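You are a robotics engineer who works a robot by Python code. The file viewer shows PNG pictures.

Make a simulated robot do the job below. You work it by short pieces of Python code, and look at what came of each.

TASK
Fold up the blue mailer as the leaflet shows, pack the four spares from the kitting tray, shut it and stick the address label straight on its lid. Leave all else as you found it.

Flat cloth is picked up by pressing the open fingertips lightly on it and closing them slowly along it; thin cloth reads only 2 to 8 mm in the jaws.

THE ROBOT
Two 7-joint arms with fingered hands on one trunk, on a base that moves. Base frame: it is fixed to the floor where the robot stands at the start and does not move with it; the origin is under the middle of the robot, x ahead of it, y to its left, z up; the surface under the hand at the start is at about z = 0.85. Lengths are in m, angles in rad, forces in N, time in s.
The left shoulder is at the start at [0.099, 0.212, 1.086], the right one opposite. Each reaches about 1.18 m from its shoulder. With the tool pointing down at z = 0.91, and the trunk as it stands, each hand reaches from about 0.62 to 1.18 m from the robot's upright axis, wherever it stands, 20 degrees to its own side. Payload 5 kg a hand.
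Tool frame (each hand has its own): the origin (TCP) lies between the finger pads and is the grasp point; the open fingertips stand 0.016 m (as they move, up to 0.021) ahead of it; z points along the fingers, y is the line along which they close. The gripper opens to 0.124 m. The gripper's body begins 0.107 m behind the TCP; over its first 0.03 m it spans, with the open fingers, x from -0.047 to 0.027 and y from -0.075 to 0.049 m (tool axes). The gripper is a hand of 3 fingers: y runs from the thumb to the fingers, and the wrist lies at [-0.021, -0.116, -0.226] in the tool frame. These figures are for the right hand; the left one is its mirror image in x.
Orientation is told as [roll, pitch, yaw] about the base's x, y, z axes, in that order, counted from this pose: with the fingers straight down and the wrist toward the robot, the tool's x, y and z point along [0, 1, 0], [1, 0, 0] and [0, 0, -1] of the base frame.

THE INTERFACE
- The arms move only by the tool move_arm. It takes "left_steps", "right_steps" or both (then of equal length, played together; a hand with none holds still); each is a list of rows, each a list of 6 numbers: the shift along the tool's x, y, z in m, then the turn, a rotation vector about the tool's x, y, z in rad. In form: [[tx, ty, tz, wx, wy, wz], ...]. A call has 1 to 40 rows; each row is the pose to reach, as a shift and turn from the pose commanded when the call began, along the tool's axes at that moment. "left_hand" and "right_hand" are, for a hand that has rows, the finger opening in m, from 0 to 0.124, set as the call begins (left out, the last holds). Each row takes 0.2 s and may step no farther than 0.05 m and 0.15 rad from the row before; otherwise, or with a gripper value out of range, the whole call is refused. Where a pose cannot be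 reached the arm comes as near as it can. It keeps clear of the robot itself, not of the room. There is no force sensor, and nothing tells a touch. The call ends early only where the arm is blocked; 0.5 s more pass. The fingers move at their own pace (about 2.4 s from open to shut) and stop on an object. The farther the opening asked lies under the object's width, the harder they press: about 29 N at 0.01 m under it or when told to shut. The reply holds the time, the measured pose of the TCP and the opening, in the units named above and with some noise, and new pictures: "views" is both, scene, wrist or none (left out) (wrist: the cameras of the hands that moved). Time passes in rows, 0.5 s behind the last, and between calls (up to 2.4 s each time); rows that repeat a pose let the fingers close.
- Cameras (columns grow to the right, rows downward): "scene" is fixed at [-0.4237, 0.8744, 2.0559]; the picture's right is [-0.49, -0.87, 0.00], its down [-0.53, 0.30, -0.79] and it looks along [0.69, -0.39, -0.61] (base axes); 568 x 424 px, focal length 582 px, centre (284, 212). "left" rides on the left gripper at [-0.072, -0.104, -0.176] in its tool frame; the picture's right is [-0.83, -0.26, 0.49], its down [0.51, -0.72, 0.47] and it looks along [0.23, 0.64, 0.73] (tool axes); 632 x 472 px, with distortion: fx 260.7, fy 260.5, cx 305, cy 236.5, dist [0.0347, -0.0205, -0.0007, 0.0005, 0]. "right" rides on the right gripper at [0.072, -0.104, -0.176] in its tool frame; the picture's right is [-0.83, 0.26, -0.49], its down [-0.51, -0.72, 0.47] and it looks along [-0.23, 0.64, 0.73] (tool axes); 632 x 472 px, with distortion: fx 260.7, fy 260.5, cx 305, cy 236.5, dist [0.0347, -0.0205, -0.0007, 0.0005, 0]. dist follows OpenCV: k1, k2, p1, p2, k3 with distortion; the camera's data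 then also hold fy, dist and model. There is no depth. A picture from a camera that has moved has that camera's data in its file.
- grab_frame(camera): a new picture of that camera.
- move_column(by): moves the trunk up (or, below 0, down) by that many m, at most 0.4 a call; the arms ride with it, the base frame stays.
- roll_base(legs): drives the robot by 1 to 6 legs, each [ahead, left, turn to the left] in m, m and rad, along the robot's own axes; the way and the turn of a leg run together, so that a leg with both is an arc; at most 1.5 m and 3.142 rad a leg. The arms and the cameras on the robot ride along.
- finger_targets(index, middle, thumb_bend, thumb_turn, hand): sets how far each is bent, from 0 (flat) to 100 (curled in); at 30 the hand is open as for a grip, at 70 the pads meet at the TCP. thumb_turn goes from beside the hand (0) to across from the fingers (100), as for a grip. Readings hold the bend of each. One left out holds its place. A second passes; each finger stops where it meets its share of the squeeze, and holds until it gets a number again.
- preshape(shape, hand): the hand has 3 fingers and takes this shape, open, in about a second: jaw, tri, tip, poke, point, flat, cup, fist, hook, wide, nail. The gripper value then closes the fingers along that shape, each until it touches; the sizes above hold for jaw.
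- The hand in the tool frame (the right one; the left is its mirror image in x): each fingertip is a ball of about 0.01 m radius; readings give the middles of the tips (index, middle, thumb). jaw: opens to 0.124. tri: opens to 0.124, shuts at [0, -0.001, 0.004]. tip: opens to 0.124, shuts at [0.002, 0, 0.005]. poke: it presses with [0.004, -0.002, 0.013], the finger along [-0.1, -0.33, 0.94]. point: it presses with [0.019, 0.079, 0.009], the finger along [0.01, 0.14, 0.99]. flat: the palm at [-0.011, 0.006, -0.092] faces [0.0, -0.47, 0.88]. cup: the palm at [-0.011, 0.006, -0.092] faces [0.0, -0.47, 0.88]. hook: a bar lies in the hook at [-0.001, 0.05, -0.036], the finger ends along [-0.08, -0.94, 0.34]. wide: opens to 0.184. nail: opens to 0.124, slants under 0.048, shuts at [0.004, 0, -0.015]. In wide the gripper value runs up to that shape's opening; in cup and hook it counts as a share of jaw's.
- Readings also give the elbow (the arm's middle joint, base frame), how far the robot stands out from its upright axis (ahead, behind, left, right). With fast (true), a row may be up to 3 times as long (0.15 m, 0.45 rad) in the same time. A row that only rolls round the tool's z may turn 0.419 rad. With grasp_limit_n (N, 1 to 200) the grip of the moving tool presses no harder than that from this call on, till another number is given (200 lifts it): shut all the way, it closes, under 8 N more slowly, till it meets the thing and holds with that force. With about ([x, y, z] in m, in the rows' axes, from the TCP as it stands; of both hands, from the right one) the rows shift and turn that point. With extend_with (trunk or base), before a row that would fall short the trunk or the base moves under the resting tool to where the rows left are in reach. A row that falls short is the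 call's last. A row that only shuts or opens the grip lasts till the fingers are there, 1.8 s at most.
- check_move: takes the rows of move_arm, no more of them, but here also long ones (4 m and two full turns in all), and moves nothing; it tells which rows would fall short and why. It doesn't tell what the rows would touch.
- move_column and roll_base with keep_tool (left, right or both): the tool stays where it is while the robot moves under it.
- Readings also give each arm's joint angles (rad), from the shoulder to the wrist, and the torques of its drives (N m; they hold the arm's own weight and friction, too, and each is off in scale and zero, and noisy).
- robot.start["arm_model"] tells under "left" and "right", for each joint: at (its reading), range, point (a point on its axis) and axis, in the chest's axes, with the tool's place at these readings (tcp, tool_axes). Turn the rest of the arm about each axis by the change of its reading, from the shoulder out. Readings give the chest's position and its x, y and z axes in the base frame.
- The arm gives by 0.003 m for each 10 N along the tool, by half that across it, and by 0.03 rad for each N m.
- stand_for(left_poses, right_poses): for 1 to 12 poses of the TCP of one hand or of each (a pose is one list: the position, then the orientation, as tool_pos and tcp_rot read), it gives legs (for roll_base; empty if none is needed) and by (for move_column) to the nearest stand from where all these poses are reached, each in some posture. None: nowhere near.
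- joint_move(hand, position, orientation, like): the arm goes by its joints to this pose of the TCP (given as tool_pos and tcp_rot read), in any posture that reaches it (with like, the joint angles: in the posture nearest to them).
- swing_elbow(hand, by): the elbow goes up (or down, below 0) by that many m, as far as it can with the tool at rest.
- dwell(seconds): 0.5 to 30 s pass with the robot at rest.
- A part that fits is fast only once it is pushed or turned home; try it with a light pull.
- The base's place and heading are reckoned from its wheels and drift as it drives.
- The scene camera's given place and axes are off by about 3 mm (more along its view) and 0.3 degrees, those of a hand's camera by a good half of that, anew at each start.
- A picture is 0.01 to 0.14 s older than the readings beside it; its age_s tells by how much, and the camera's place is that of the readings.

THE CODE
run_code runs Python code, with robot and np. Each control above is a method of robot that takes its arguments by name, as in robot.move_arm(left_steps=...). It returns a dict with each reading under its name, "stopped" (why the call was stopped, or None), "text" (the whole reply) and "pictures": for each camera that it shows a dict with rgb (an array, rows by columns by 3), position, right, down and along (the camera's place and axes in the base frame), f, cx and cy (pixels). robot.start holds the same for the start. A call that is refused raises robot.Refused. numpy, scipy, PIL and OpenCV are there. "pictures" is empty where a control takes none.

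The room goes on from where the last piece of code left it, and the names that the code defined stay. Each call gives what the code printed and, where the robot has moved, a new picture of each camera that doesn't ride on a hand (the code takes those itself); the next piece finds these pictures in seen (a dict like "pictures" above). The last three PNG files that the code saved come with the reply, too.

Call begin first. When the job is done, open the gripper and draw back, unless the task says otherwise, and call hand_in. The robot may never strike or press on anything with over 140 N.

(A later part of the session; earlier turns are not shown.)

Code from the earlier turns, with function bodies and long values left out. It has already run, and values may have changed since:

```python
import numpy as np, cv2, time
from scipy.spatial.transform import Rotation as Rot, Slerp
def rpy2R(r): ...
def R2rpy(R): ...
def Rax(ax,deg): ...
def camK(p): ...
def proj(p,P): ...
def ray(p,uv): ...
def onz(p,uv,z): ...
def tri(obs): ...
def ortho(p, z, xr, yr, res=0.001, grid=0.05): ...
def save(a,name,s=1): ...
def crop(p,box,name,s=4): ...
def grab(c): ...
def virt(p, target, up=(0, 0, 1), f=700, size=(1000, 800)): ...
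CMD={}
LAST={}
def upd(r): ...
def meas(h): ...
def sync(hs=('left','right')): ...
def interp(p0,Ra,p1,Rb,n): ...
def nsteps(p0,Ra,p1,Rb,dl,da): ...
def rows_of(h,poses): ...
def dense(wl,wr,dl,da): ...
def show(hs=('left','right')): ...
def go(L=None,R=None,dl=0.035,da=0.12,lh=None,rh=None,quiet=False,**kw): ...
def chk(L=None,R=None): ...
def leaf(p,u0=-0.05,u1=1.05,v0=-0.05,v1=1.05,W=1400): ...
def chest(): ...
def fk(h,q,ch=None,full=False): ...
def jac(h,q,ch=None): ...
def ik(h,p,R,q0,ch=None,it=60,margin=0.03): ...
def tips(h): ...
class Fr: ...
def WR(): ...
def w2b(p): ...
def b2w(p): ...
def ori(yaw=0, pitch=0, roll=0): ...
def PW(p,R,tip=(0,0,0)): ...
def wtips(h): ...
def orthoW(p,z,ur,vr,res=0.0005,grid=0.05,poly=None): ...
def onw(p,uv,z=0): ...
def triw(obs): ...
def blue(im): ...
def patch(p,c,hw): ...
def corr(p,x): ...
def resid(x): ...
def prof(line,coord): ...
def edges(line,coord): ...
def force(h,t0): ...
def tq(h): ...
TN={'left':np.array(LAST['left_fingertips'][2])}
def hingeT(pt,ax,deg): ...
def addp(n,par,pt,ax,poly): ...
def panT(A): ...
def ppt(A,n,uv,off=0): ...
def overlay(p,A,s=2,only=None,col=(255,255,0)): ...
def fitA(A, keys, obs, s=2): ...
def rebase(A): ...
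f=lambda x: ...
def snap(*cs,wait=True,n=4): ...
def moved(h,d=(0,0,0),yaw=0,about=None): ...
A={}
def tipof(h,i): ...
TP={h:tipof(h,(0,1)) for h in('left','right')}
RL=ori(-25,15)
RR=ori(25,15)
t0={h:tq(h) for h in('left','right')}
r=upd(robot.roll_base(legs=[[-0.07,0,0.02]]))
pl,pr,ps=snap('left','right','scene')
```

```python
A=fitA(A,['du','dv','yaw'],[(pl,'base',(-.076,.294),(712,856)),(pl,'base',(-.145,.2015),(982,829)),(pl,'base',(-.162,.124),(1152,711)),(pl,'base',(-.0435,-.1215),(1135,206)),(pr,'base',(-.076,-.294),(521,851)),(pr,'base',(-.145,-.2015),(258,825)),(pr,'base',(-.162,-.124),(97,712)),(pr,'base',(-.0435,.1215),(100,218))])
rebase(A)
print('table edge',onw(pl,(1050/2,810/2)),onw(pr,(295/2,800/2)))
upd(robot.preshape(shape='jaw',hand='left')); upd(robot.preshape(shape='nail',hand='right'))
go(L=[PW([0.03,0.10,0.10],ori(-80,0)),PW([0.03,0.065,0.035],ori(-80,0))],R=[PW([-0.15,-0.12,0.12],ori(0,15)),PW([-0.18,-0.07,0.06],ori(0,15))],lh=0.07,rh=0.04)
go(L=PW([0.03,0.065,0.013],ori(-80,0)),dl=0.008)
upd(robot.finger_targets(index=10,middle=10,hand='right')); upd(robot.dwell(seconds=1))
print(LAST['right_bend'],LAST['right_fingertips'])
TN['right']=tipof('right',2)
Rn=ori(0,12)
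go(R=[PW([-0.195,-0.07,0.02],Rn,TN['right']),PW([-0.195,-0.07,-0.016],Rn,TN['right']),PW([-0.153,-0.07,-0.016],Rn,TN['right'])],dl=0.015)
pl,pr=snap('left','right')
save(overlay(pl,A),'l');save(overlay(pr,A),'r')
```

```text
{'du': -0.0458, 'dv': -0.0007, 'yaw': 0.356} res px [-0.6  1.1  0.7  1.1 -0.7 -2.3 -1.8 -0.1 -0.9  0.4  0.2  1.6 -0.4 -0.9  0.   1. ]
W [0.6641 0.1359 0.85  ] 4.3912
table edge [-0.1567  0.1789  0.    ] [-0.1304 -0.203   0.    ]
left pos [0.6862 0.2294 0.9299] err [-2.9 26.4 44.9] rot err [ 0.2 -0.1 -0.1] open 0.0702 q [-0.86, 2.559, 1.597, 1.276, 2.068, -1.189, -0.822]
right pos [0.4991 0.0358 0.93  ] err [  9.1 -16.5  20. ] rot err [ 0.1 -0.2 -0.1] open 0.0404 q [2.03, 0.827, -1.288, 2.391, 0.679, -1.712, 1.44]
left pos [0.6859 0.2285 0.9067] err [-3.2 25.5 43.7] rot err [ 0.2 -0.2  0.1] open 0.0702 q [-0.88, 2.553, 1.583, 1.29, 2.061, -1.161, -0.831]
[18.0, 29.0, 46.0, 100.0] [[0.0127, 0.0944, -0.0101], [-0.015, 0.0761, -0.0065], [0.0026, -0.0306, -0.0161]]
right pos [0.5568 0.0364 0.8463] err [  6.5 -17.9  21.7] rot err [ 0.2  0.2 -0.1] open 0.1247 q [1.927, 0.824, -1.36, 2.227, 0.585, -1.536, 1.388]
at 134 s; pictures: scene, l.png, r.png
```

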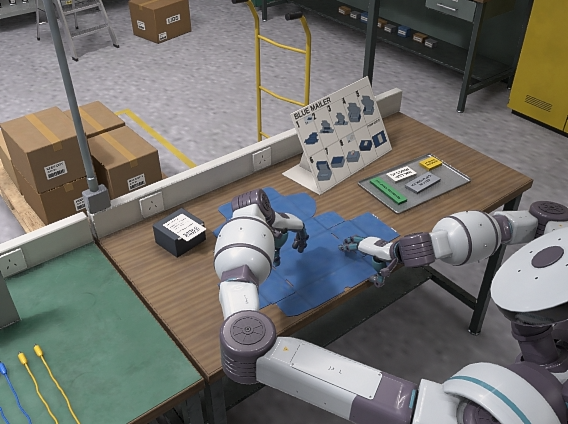

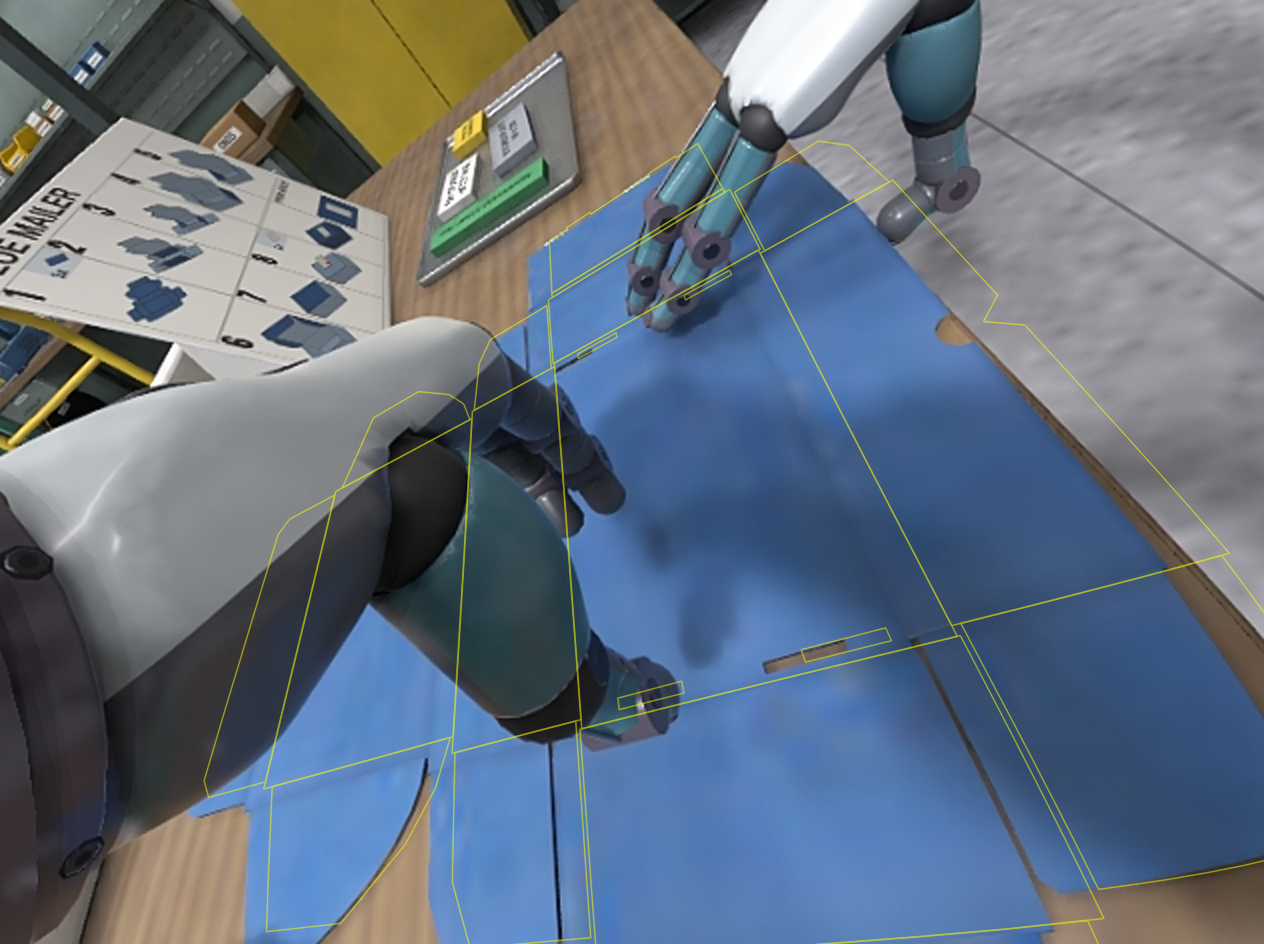

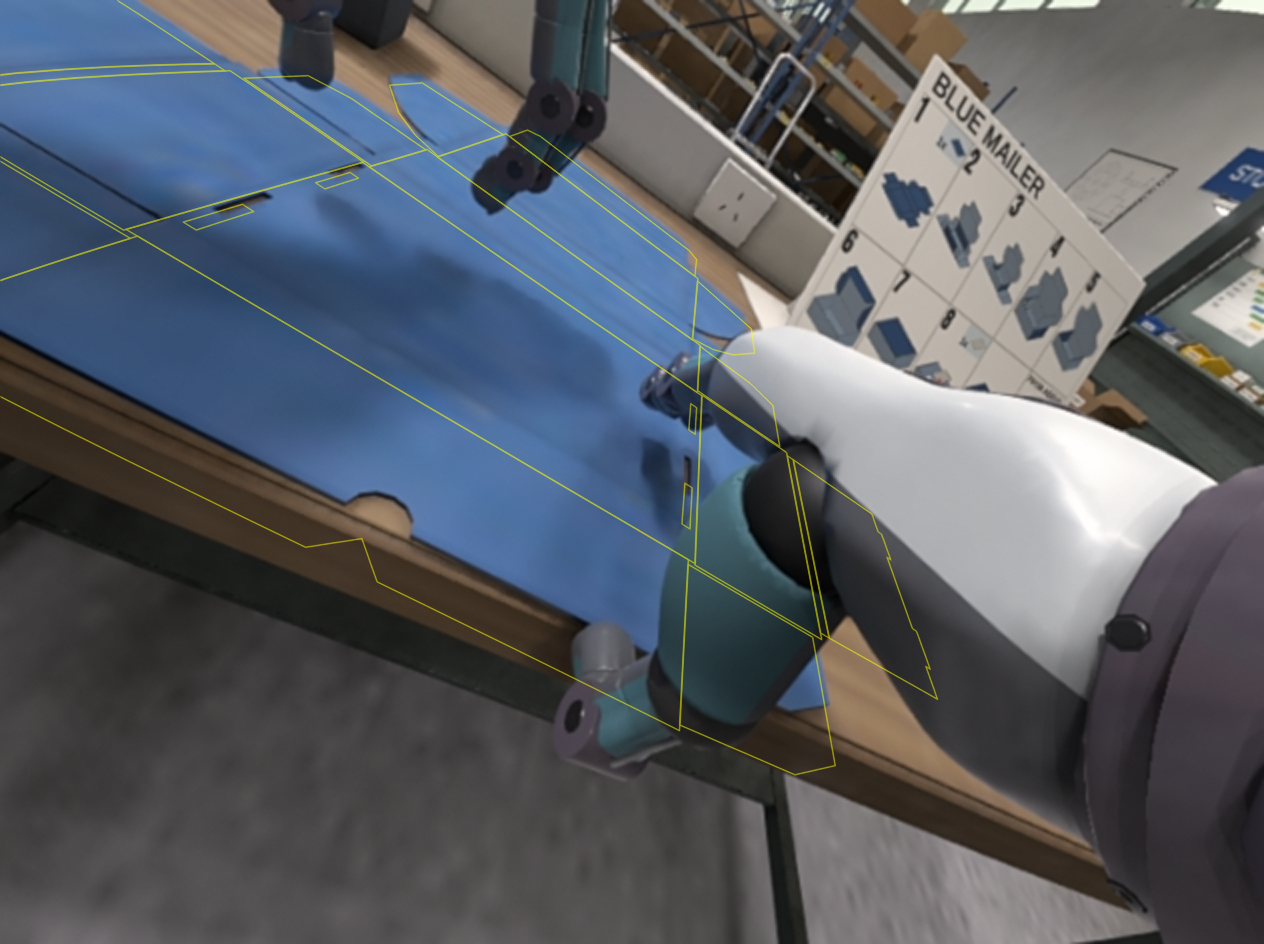

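```python
src=r'''
class Short(Exception): pass
def go(L=None,R=None,dl=0.035,da=0.12,lh=None,rh=None,quiet=False,tol=0.02,**kw):
    if isinstance(L,tuple): L=[L]
    if isinstance(R,tuple): R=[R]
    D=dense(L,R,dl,da); hs=list(D); n=len(D[hs[0]]); i=0; r=None
    while i<n:
        a=dict(kw)
        for h in hs: a[h+'_steps']=rows_of(h,D[h][i:i+40])
        if i==0:
            if lh is not None: a['left_hand']=lh
            if rh is not None: a['right_hand']=rh
        r=upd(robot.move_arm(**a)); globals()['RL_']=r
        for h in hs: CMD[h]=D[h][min(i+40,n)-1]
        extra=[l for l in r['text'].split('\n') if l.split(':')[0] not in robot.start]
        bad=[h for h in hs if np.linalg.norm(meas(h)[0]-CMD[h][0])>tol or Rot.from_matrix(meas(h)[1].T@CMD[h][1]).magnitude()>0.09]
        if extra: print('TEXT',extra)
        if r['stopped'] or bad or any('short' in l for l in extra):
            print('STOPPED',r['stopped']); show(hs); sync(hs); raise Short()
        i+=40
    if not quiet: show(hs)
    return r
def jmove(h,pose,like):
    r=upd(robot.joint_move(hand=h,position=[float(v) for v in pose[0]],orientation=[float(v) for v in R2rpy(pose[1])],like=[float(v) for v in like]))
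    CMD[h]=(np.array(pose[0]),pose[1]); print(r['stopped'],[l for l in r['text'].split('\n') if l.split(':')[0] not in robot.start]); show([h])
    if np.linalg.norm(meas(h)[0]-pose[0])>0.01: sync([h]); raise Short()
'''
open('h6.py','w').write(src); exec(src)
sync()
go(R=[moved('right',(-0.02,0,0.01)),moved('right',(-0.02,0,0.06)),PW([-0.1,-0.2,0.14],ori(10,0))])
go(L=[moved('left',(0,0.02,0.06)),PW([0.0,0.33,0.25],ori(-30,0))])
q,e=ik('left',*CMD['left'],[2.2,0.9,-1.2,1.8,1.2,-1.4,0.5]); print(q,e)
```

```text
TEXT ["right joints allow a turn about the tool's z of: [2.443, -3.665]"]
right pos [ 0.5808 -0.0681  0.9905] err [1.1 3.1 0.5] rot err [ 0.  -0.1  0.2] open 0.1195 q [2.143, 1.004, -1.187, 2.066, 1.187, -1.475, 0.89]
TEXT ["left joints allow a turn about the tool's z of: [1.396, -2.094]"]
left pos [0.6412 0.4652 1.098 ] err [ 2.3  0.3 -2. ] rot err [-0.3  0.1  0.2] open 0.0701 q [-0.522, 2.199, 1.482, 1.447, 1.82, -1.194, -0.049]
[ 2.2702  0.9054 -1.1151  1.4558  1.5624 -1.4292 -0.0172] 2.4741267869412093e-05
at 139 s; pictures: scene
```

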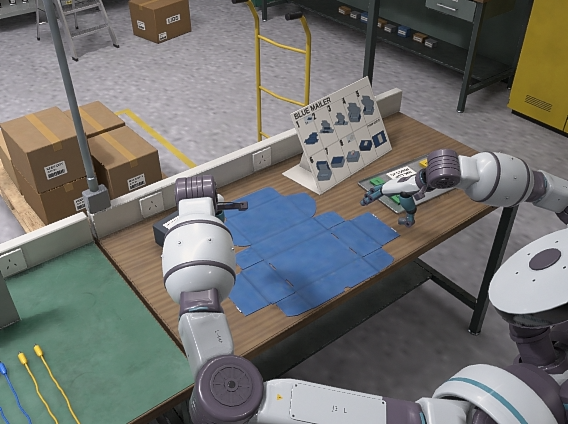

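```python
q0=np.array(LAST['left_joint angles'])
for t in np.linspace(0,1,6):
    p_,R_,pts,_=fk('left',q0+(q-q0)*t,full=True); print(p_,pts[3])
jmove('left',CMD['left'],q)
src=open('h6.py').read().replace("not in robot.start]\n        bad","not in robot.start and 'joints allow' not in l]\n        bad"); open('h6.py','w').write(src); exec(src)
upd(robot.preshape(shape='jaw',hand='right'))
go(L=PW([-0.03,0.22,0.12],ori(-25,0)),R=PW([-0.03,-0.22,0.12],ori(25,0)))
for h in('left','right'): upd(robot.preshape(shape='poke',hand=h))
pl,pr,ps=snap('left','right','scene')
A.update(du=0.02,yaw=0)
save(overlay(pl,A),'l');save(overlay(pr,A),'r')
```

```text
[0.6415 0.466  1.0985] [0.142  0.6674 1.1986]
[0.5145 0.7162 1.1679] [-0.0209  0.7166  1.2312]
[0.3983 0.8472 1.1033] [-0.1199  0.7426  1.1445]
[0.4271 0.8151 0.9949] [-0.0882  0.7457  1.0316]
[0.5533 0.6557 0.9904] [0.0456 0.721  1.0046]
[0.6388 0.4649 1.1   ] [0.1766 0.662  1.1129]
None []
left pos [0.6379 0.4656 1.0999] err [-1.   0.7 -0.1] rot err [-0.   0.3 -0.1] open 0.0702 q [-0.752, 2.211, 1.836, 1.454, 1.653, -1.346, -0.021]
left pos [0.6187 0.3511 0.9704] err [ 1.3 -1.8  0.4] rot err [ 0.2 -0.2 -0.2] open 0.0702 q [-0.834, 2.206, 1.684, 1.768, 1.433, -1.143, 0.382]
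right pos [ 0.6551 -0.0835  0.9688] err [ 4.   2.3 -1.2] rot err [0.1 0.1 0.1] open 0.1217 q [2.089, 0.972, -1.168, 1.834, 1.302, -1.302, 0.459]
at 158 s; pictures: scene, l.png, r.png
```

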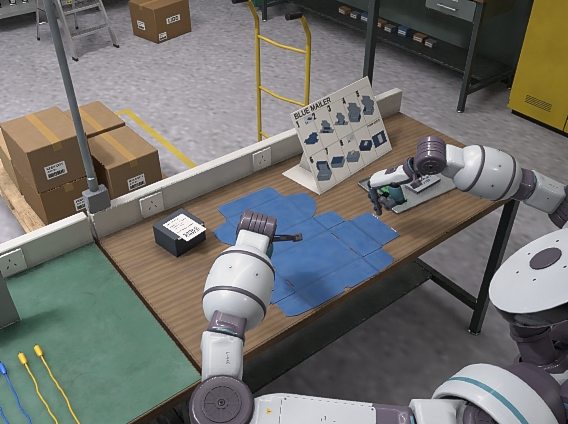

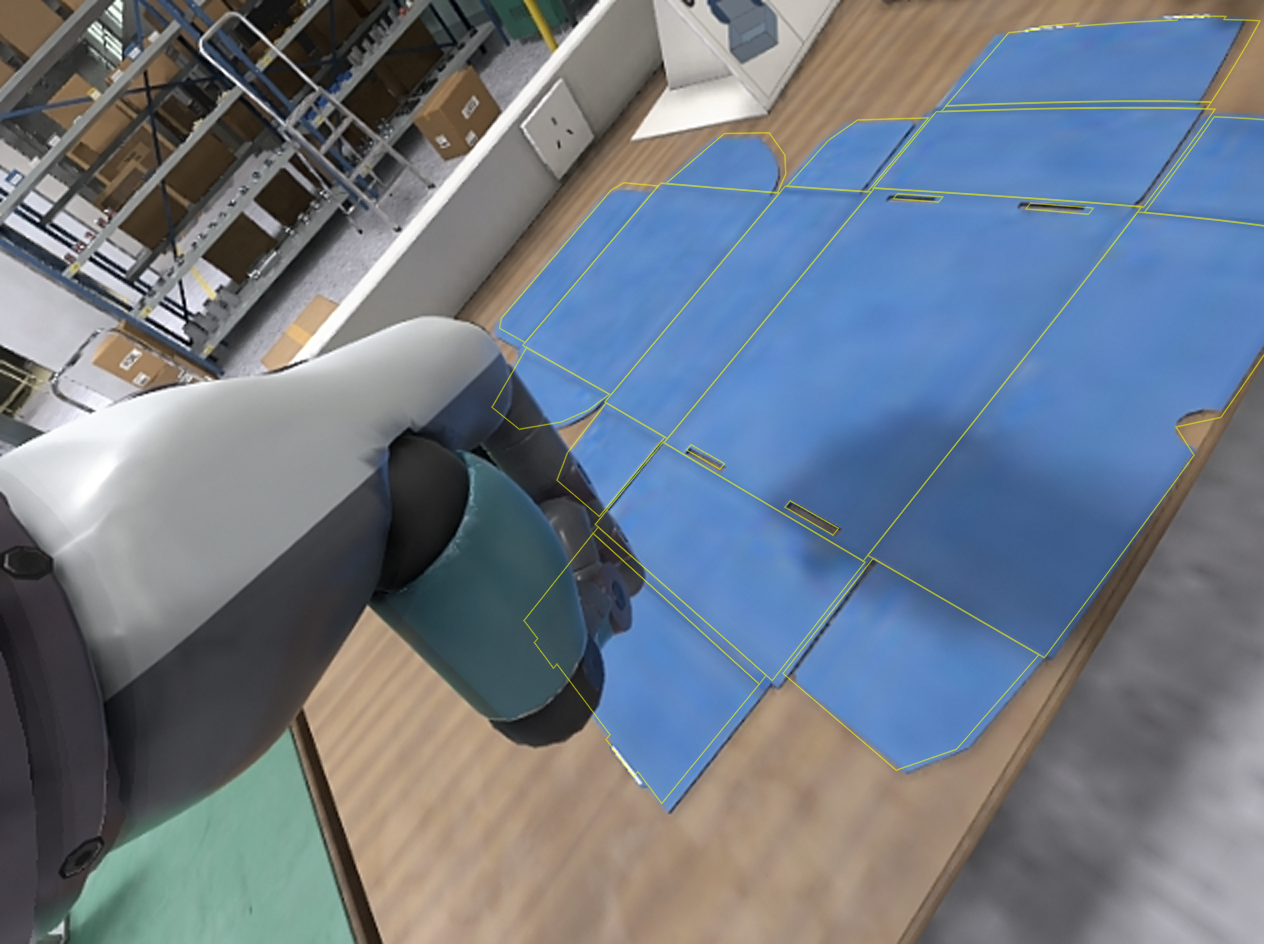

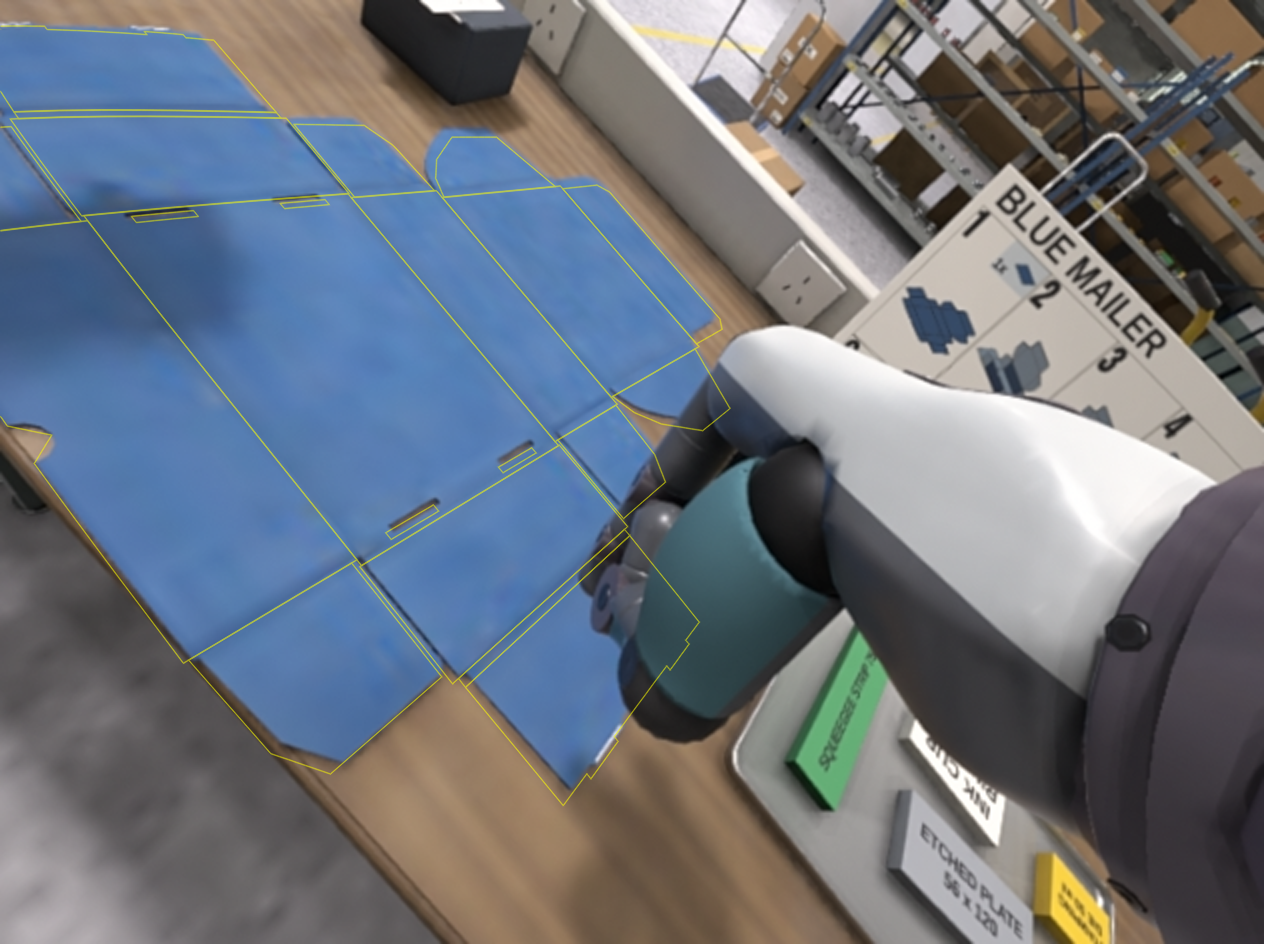

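```python
A=fitA(A,['du','dv','yaw'],[(pl,'base',(-.076,.294),(669,812)),(pl,'base',(-.145,.2015),(904,772)),(pl,'base',(-.162,.124),(1047,660)),(pl,'base',(-.0435,-.1215),(1053,206)),(pr,'base',(-.076,-.294),(570,789)),(pr,'base',(-.145,-.2015),(337,761)),(pr,'base',(-.162,-.124),(191,657)),(pr,'base',(-.0435,.1215),(158,211))])
rebase(A)
qa=np.array([-0.7,1.70,1.75,1.9,1.4,-1.5,0.3]); qb=np.array([2.3,1.42,-1.25,1.9,1.4,-1.5,0.3])
for t in np.linspace(0,1,5):
    p_,R_,pts,_=fk('left',qa+(qb-qa)*t,full=True); print(p_,R2rpy(R_),pts[3])
```

```text
{'du': 0.0208, 'dv': 0.003, 'yaw': 1.1335} res px [-1.6  0.8 -0.7  1.9  0.7 -0.3 -1.6  2.1 -0.5  1.4  1.5  1.6  0.4  0.4  1.2  1.3]
W [0.6846 0.1405 0.85  ] 5.5247
[0.4193 0.654  1.0398] [0.1721 0.1093 0.0531] [-0.0639  0.745   1.1086]
[0.3811 0.7008 1.0477] [0.1915 0.1073 0.148 ] [-0.1084  0.7453  1.1178]
[0.3678 0.7128 1.025 ] [0.1311 0.1095 0.1724] [-0.1234  0.7461  1.0891]
[0.3949 0.6806 1.0109] [0.0922 0.1096 0.1059] [-0.0935  0.7469  1.0706]
[0.4287 0.6404 1.0339] [0.156  0.1093 0.0266] [-0.0521  0.7445  1.1008]
at 158 s; pictures: none, as the robot has not moved
```

```python
up=lambda P,dz:(P[0]+[0,0,dz],P[1])
qa[0]+=0.12; qb[0]+=0.12
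Pa=fk('left',qa);Pb=fk('left',qb); print(Pa[0],Pb[0])
go(L=[PW([-0.05,0.3,0.24],ori(-15,0)),Pa])
jmove('left',Pa,qa)
jmove('left',Pb,qb)
```

```text
[0.42   0.6541 1.1071] [0.4301 0.6406 1.1022]
left pos [0.42   0.654  1.1067] err [-0.  -0.1 -0.4] rot err [ 0. -0.  0.] open 0.0 q [-0.48, 1.7, 1.656, 1.902, 1.41, -1.499, 0.304]
None []
left pos [0.4207 0.6527 1.1078] err [ 0.7 -1.4  0.7] rot err [ 0. -0.  0.] open 0.0 q [-0.482, 1.702, 1.655, 1.902, 1.41, -1.497, 0.305]
None []
left pos [0.4313 0.6404 1.1012] err [ 1.2 -0.2 -1. ] rot err [-0.1  0.3 -0.2] open 0.0 q [-0.168, 1.731, 1.333, 1.887, 1.471, -1.452, 0.305]
at 174 s; pictures: scene
```

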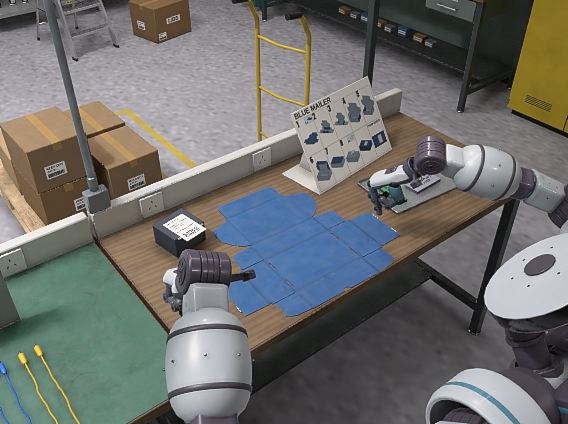

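```python
seq=[]
for q1,q2,q3 in [(0.2,1.4,1.25),(0.9,1.35,0.55),(1.6,1.35,-0.2),(2.2,1.25,-0.85)]:
    qq=np.array([q1,q2,q3,1.9,1.45,-1.5,0.3]); P=fk('left',qq); print(P[0],R2rpy(P[1])); seq.append((qq,P))
if min(P[0][2] for _,P in seq)>1.05:
    for qq,P in seq: jmove('left',P,qq)
```

```text
[0.3163 0.7499 1.1425] [-0.0684 -0.244   0.2661]
[0.3733 0.6982 1.1243] [-0.1316 -0.2511  0.1535]
[0.4289 0.6267 1.136 ] [-0.0408 -0.2133 -0.0005]
[0.4781 0.5372 1.1515] [ 0.0844 -0.1577 -0.1683]
None []
left pos [0.3152 0.7506 1.1417] err [-1.1  0.7 -0.8] rot err [0.  0.1 0.1] open 0.0 q [1.34, 2.194, -0.532, 1.901, 2.035, -0.75, 0.161]
None []
left pos [0.3722 0.6983 1.1241] err [-1.1  0.1 -0.2] rot err [ 0.3  0.1 -0.1] open 0.0 q [1.283, 2.028, -0.407, 1.902, 1.981, -0.792, 0.188]
None []
left pos [0.4282 0.626  1.1363] err [-0.7 -0.7  0.3] rot err [-0.1  0.1  0.1] open 0.0 q [0.937, 1.951, 0.026, 1.899, 1.883, -0.895, 0.243]
None []
left pos [0.478  0.5386 1.1497] err [-0.1  1.4 -1.8] rot err [ 0.  -0.1  0.3] open 0.0 q [2.777, 1.318, -1.548, 1.906, 1.562, -1.309, 0.319]
at 189 s; pictures: scene
```

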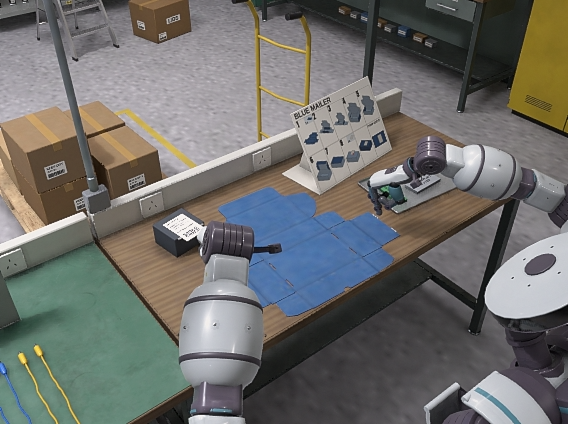

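```python
TP={h:tipof(h,0) for h in('left','right')}; print(TP)
R00=ori(0,0)
go(L=[PW([0.0,0.28,0.16],R00),PW([0.10,0.255,0.05],R00,TP['left'])],R=[PW([0.03,-0.24,0.12],R00),PW([0.10,-0.255,0.05],R00,TP['right'])])
go(L=PW([0.10,0.255,0.018],R00,TP['left']),R=PW([0.10,-0.255,0.018],R00,TP['right']),dl=0.012,quiet=True)
t0={h:tq(h) for h in('left','right')}
go(L=PW([0.10,0.255,0.009],R00,TP['left']),R=PW([0.10,-0.255,0.009],R00,TP['right']),dl=0.005,quiet=True)
for h in('left','right'): print(h,wtips(h)[0],force(h,t0[h]),LAST[h+'_bend'])
go(L=PW([0.012,0.255,0.009],R00,TP['left']),R=PW([0.034,-0.255,0.009],R00,TP['right']),dl=0.007,quiet=True)
for h in('left','right'): print(h,wtips(h)[0],force(h,t0[h]),LAST[h+'_bend'])
go(L=[moved('left',(0.005,0,0.03)),PW([-0.07,0.22,0.12],ori(-25,0))],R=[moved('right',(0.005,0,0.03)),PW([-0.07,-0.22,0.12],ori(25,0))])
pl,pr,ps=snap('left','right','scene')
A.update(du=-0.05,yaw=2.5)
save(overlay(pl,A),'l');save(overlay(pr,A),'r')
```

```text
{'left': array([-0.0032,  0.0008,  0.0038]), 'right': array([0.005 , 0.0023, 0.0038])}
left pos [0.7594 0.4065 0.903 ] err [ 0.9 -0.5 -0.8] rot err [-0.  -0.1 -0. ] open 0.0 q [2.363, 0.74, -1.639, 1.4, 1.257, -1.098, 0.719]
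right pos [ 0.8095 -0.1062  0.9038] err [2.6 2.7 0. ] rot err [-0.1 -0.  -0.3] open 0.0 q [2.157, 0.787, -1.309, 1.452, 1.082, -1.272, 0.705]
left [0.0985 0.2537 0.0114] [-1.4874  0.2062 -2.7444] [71.0, 93.0, 100.0, 100.0]
right [ 0.1027 -0.2543  0.0121] [ 0.9496  1.4831 -6.6904] [71.0, 93.0, 100.0, 100.0]
left [0.0107 0.254  0.0115] [  0.9505  -2.0533 -10.1296] [72.0, 93.0, 100.0, 100.0]
right [ 0.036  -0.2533  0.01  ] [ 1.0825  0.1045 -9.2512] [71.0, 93.0, 100.0, 100.0]
left pos [0.5947 0.3522 0.9708] err [ 0.9 -0.5  0.8] rot err [0.  0.  0.3] open 0.0 q [2.398, 0.979, -1.522, 1.838, 1.454, -1.143, 0.449]
right pos [ 0.6395 -0.084   0.9694] err [ 3.4  1.2 -0.6] rot err [-0.3 -0.1 -0.1] open 0.0 q [2.147, 0.998, -1.192, 1.876, 1.335, -1.307, 0.468]
at 201 s; pictures: scene, l.png, r.png
```

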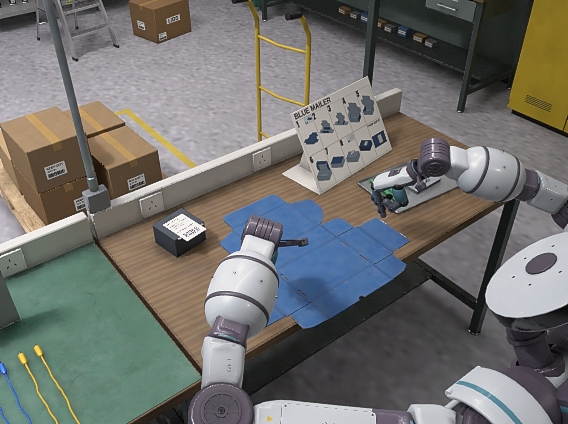

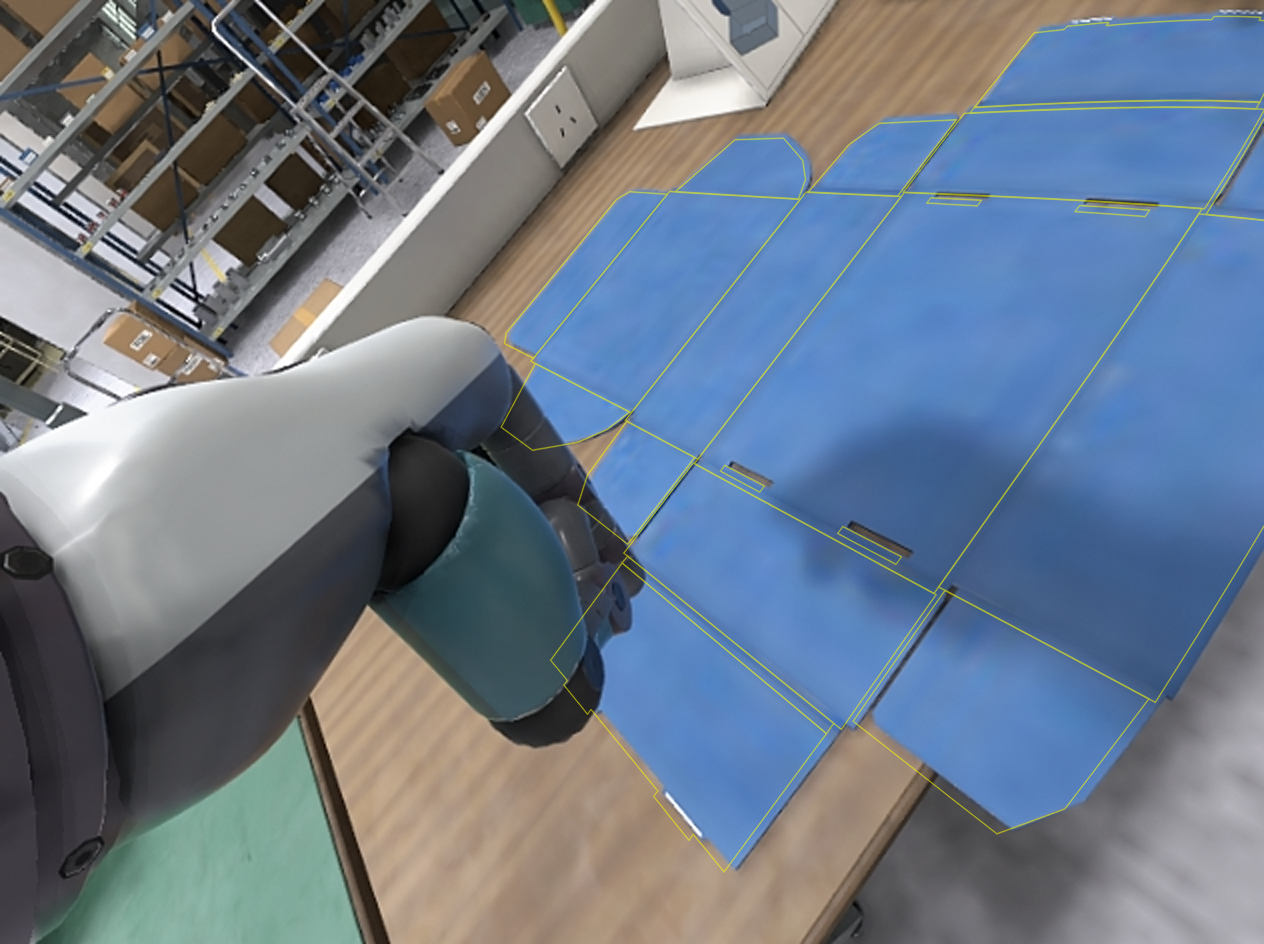

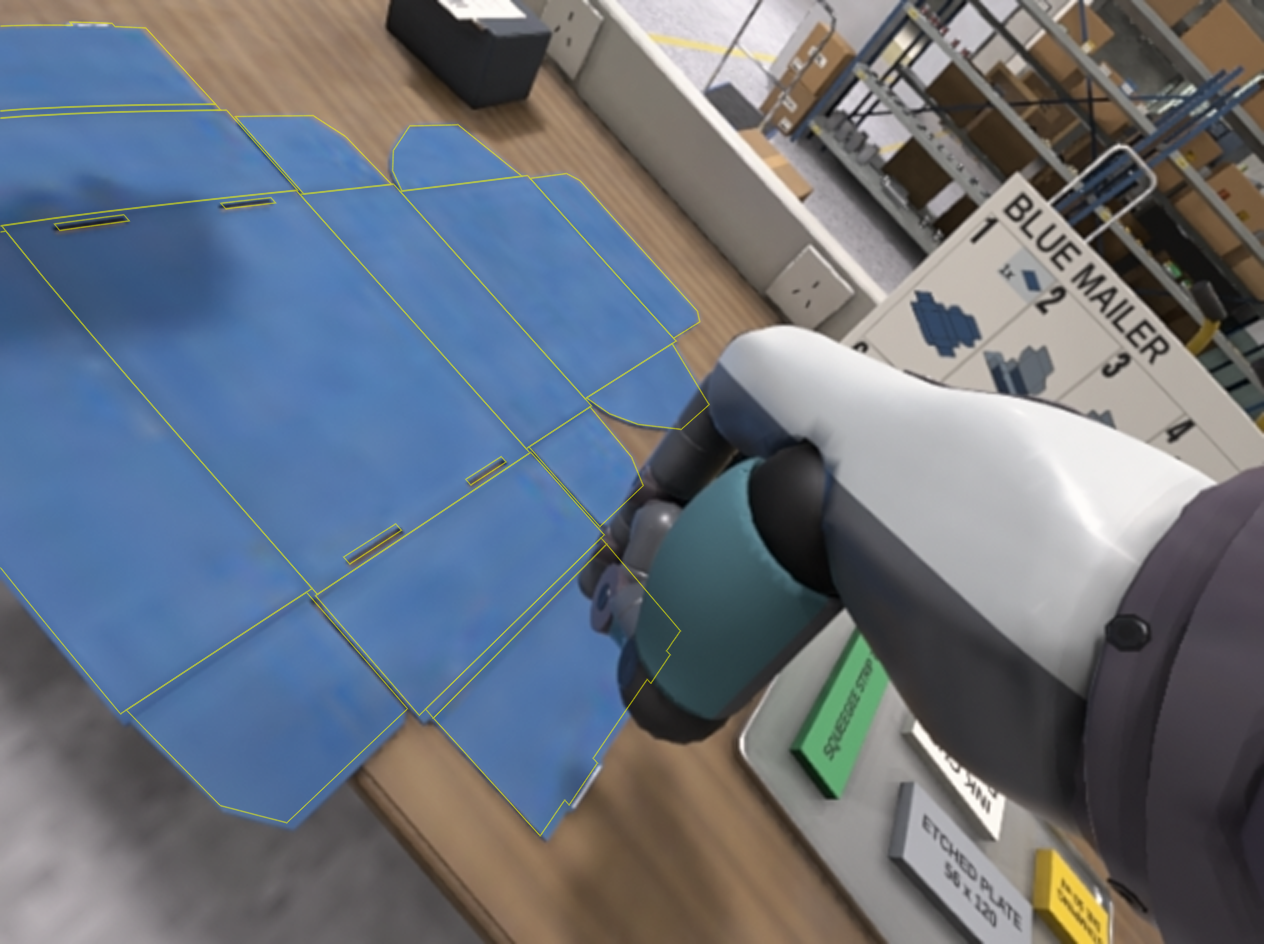

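```python
A=fitA(A,['du','dv','yaw'],[(pl,'base',(-.076,.294),(737,868)),(pl,'base',(-.145,.2015),(1013,828)),(pl,'base',(-.162,.124),(1171,699)),(pl,'base',(-.0435,-.1215),(1122,203)),(pr,'base',(-.076,-.294),(545,840)),(pr,'base',(-.145,-.2015),(292,828)),(pr,'base',(-.162,-.124),(123,720)),(pr,'base',(-.0435,.1215),(92,222))])
rebase(A)
print('table edge',onw(pl,(922/2,768/2)),onw(pr,(362/2,768/2)))
upd(robot.preshape(shape='jaw',hand='left')); upd(robot.preshape(shape='nail',hand='right'))
go(L=[PW([0.03,0.10,0.10],ori(-80,0)),PW([0.03,0.065,0.035],ori(-80,0))],R=[PW([-0.12,-0.14,0.12],ori(0,12)),PW([-0.15,-0.08,0.07],ori(0,12))],lh=0.07,rh=0.04)
go(L=PW([0.03,0.065,0.013],ori(-80,0)),dl=0.008)
upd(robot.finger_targets(index=10,middle=10,hand='right')); upd(robot.dwell(seconds=1.5))
print(LAST['right_bend'],LAST['right_fingertips'])
TN['right']=tipof('right',2)
Rn=ori(0,15)
go(R=[PW([-0.19,-0.07,0.02],Rn,TN['right']),PW([-0.19,-0.07,-0.016],Rn,TN['right'])],dl=0.015)
go(R=[PW([-0.153,-0.07,-0.016],Rn,TN['right'])],dl=0.015); print(wtips('right'))
pl,pr=snap('left','right')
save(overlay(pl,A),'l');save(overlay(pr,A),'r')
```

```text
{'du': -0.0516, 'dv': -0.0035, 'yaw': 2.8673} res px [-1.1  1.7 -0.9  1.3 -0.8 -1.1 -2.8  1.4 -0.   0.6  0.   1.7  0.6  1.9 -0.5  2.6]
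W [0.6336 0.132  0.85  ] 8.392
table edge [-0.1118  0.2032  0.    ] [-0.1128 -0.2035  0.    ]
left pos [0.6553 0.2036 0.8842] err [ 1.5  2.9 -0.8] rot err [ 0.  -0.1 -0. ] open 0.0692 q [2.199, 0.635, -1.438, 1.463, 1.894, -1.143, -0.609]
right pos [0.5003 0.033  0.9174] err [ 3.4  2.  -2.6] rot err [-0.2  0.   0.1] open 0.0407 q [2.096, 0.864, -1.295, 2.381, 0.791, -1.632, 1.379]
left pos [0.6553 0.2026 0.8688] err [1.5 1.9 5.8] rot err [-0.2 -0.2  0.2] open 0.0691 q [2.173, 0.635, -1.435, 1.466, 1.878, -1.126, -0.616]
[23.0, 31.0, 48.0, 100.0] [[0.0112, 0.0883, -0.0084], [-0.0156, 0.073, -0.0049], [0.0029, -0.0311, -0.0173]]
right pos [0.4935 0.0383 0.8256] err [3.1 1.1 0.3] rot err [-0.2 -0.6  0.1] open 0.1219 q [1.944, 0.867, -1.429, 2.412, 0.487, -1.573, 1.459]
right pos [0.5297 0.0436 0.8248] err [ 2.7  1.  -0.5] rot err [-0.1 -0.  -0.1] open 0.1219 q [1.967, 0.852, -1.424, 2.321, 0.52, -1.511, 1.421]
[[-0.0179 -0.0585  0.0178]
 [-0.0081 -0.0876  0.0131]
 [-0.1502 -0.0694 -0.0166]]
at 214 s; pictures: scene, l.png, r.png
```

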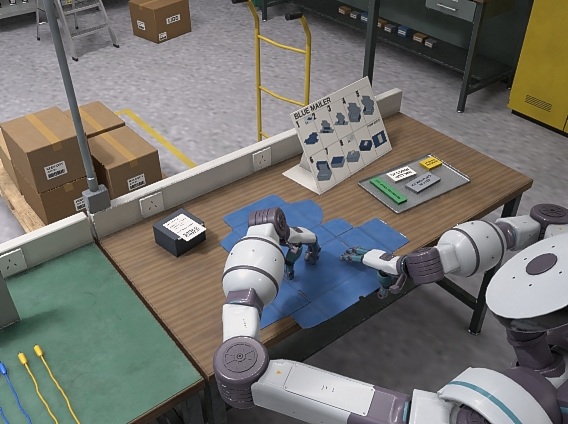

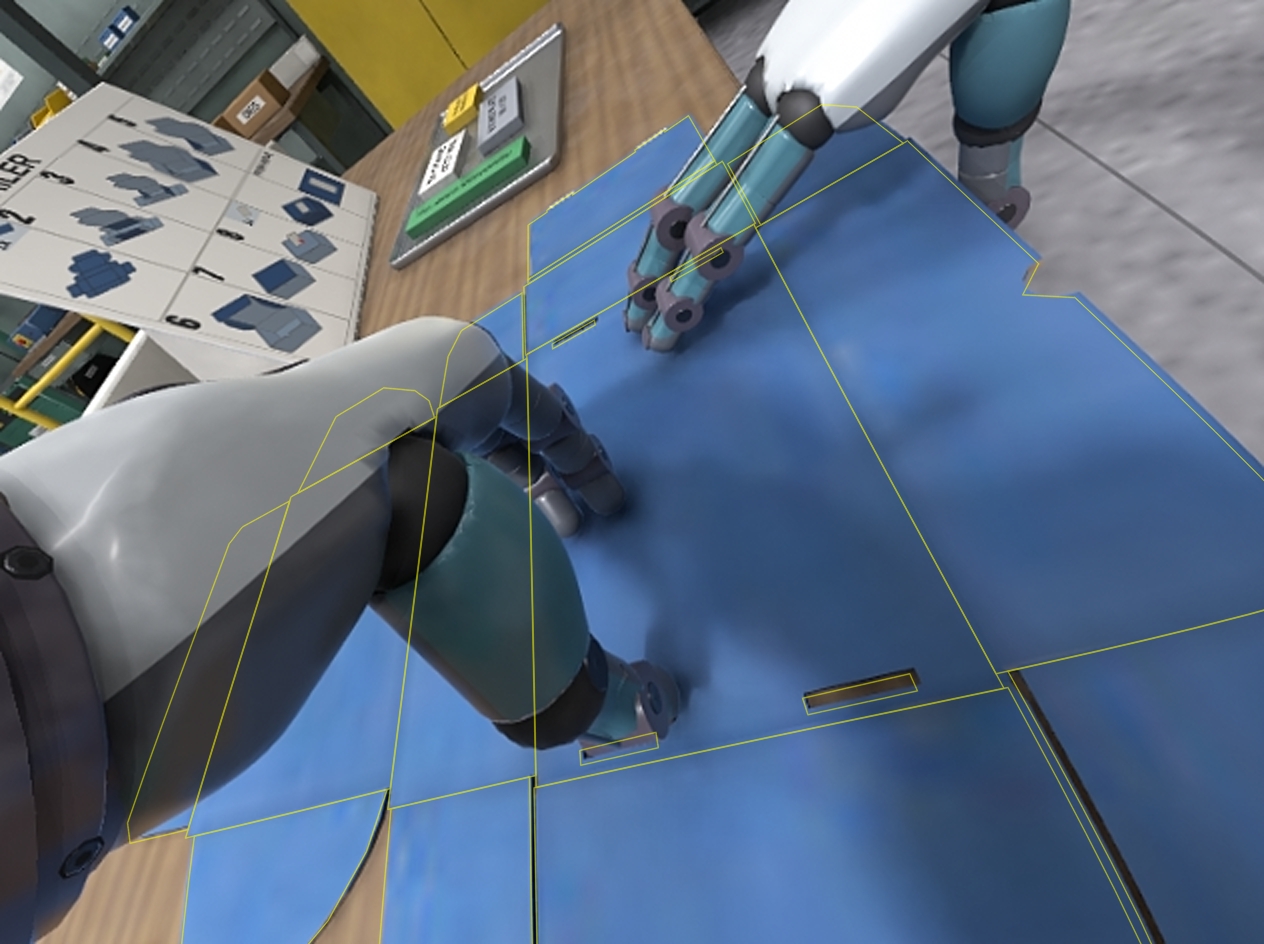

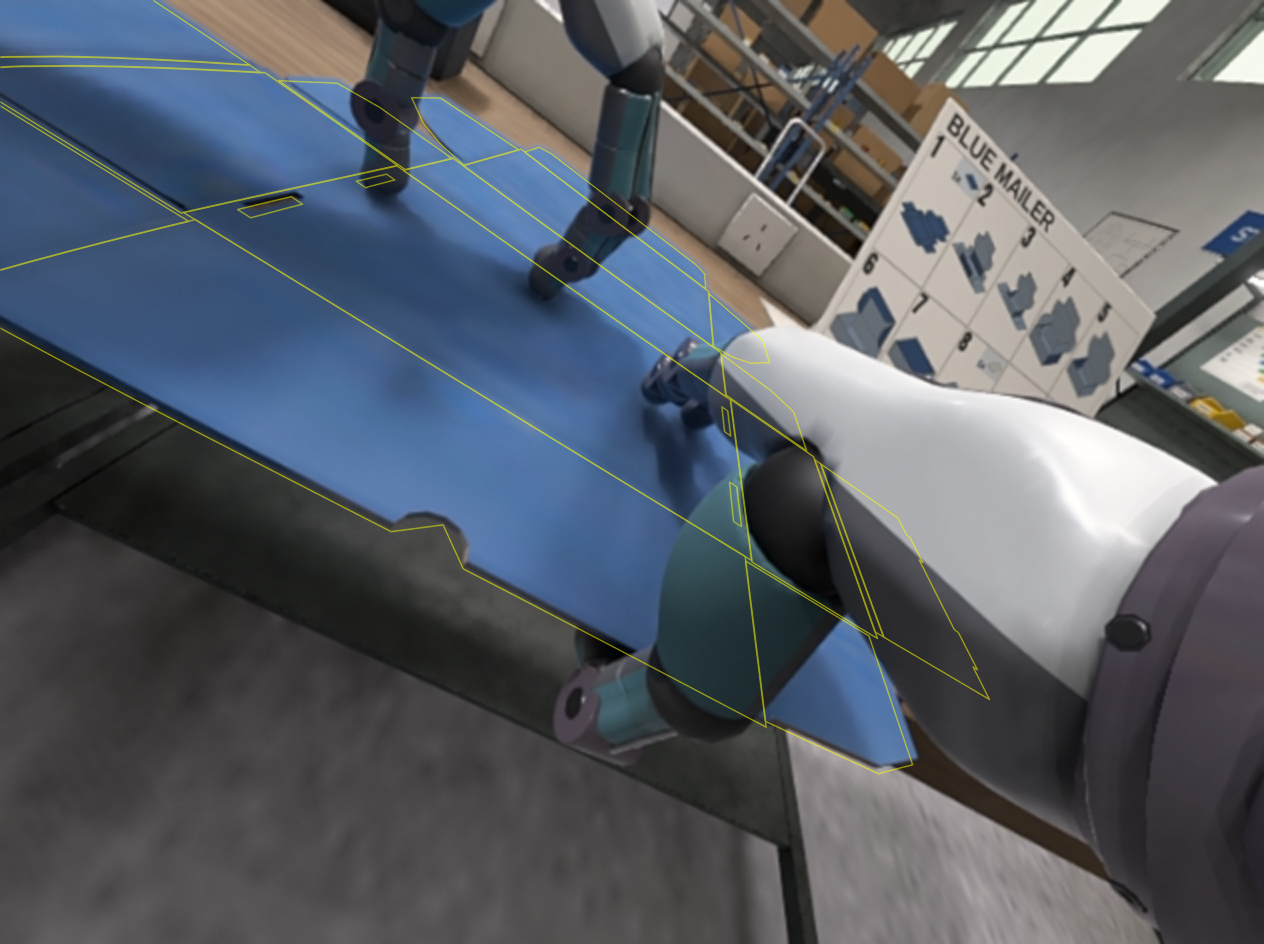

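```python
def arcF(th,v=-0.07,r=0.071,off=0.012):
    t=np.radians(th); return np.array([-0.081-r*np.cos(t)-off*np.sin(t),v,0.001+r*np.sin(t)-off*np.cos(t)])
t0=tq('right')
go(R=[PW(arcF(t),Rn,TN['right']) for t in range(0,46,9)],dl=0.015); print(force('right',t0))
p1=snap('left')
go(R=[PW(arcF(t),Rn,TN['right']) for t in range(54,91,9)],dl=0.015); print(force('right',t0))
p2=snap('left')
go(R=[PW(arcF(t,off=0.02),Rn,TN['right']) for t in (80,70,60)]+[PW([-0.19,-0.07,0.06],Rn,TN['right'])],dl=0.015)
p3=snap('left')
save(overlay(p1,{'F':45}),'a');save(overlay(p2,{'F':90}),'b');save(overlay(p3,{'F':60}),'c')
```

```text
right pos [0.5433 0.0451 0.8825] err [ 3.1  0.5 -1.6] rot err [-0.1 -0.3  0. ] open 0.1246 q [2.04, 0.84, -1.358, 2.3, 0.634, -1.541, 1.37]
[9.2059 6.2199 4.9714]
right pos [0.5896 0.0546 0.9142] err [3.2 3.2 0.9] rot err [-0.2 -0.3  0. ] open 0.1248 q [2.08, 0.801, -1.325, 2.18, 0.693, -1.503, 1.292]
[10.356   5.771   3.7489]
right pos [0.492  0.039  0.9003] err [ 1.6  1.8 -1. ] rot err [-0.1 -0.1 -0.1] open 0.1212 q [2.054, 0.859, -1.33, 2.417, 0.675, -1.635, 1.421]
at 221 s; pictures: scene, a.png, b.png, c.png
```

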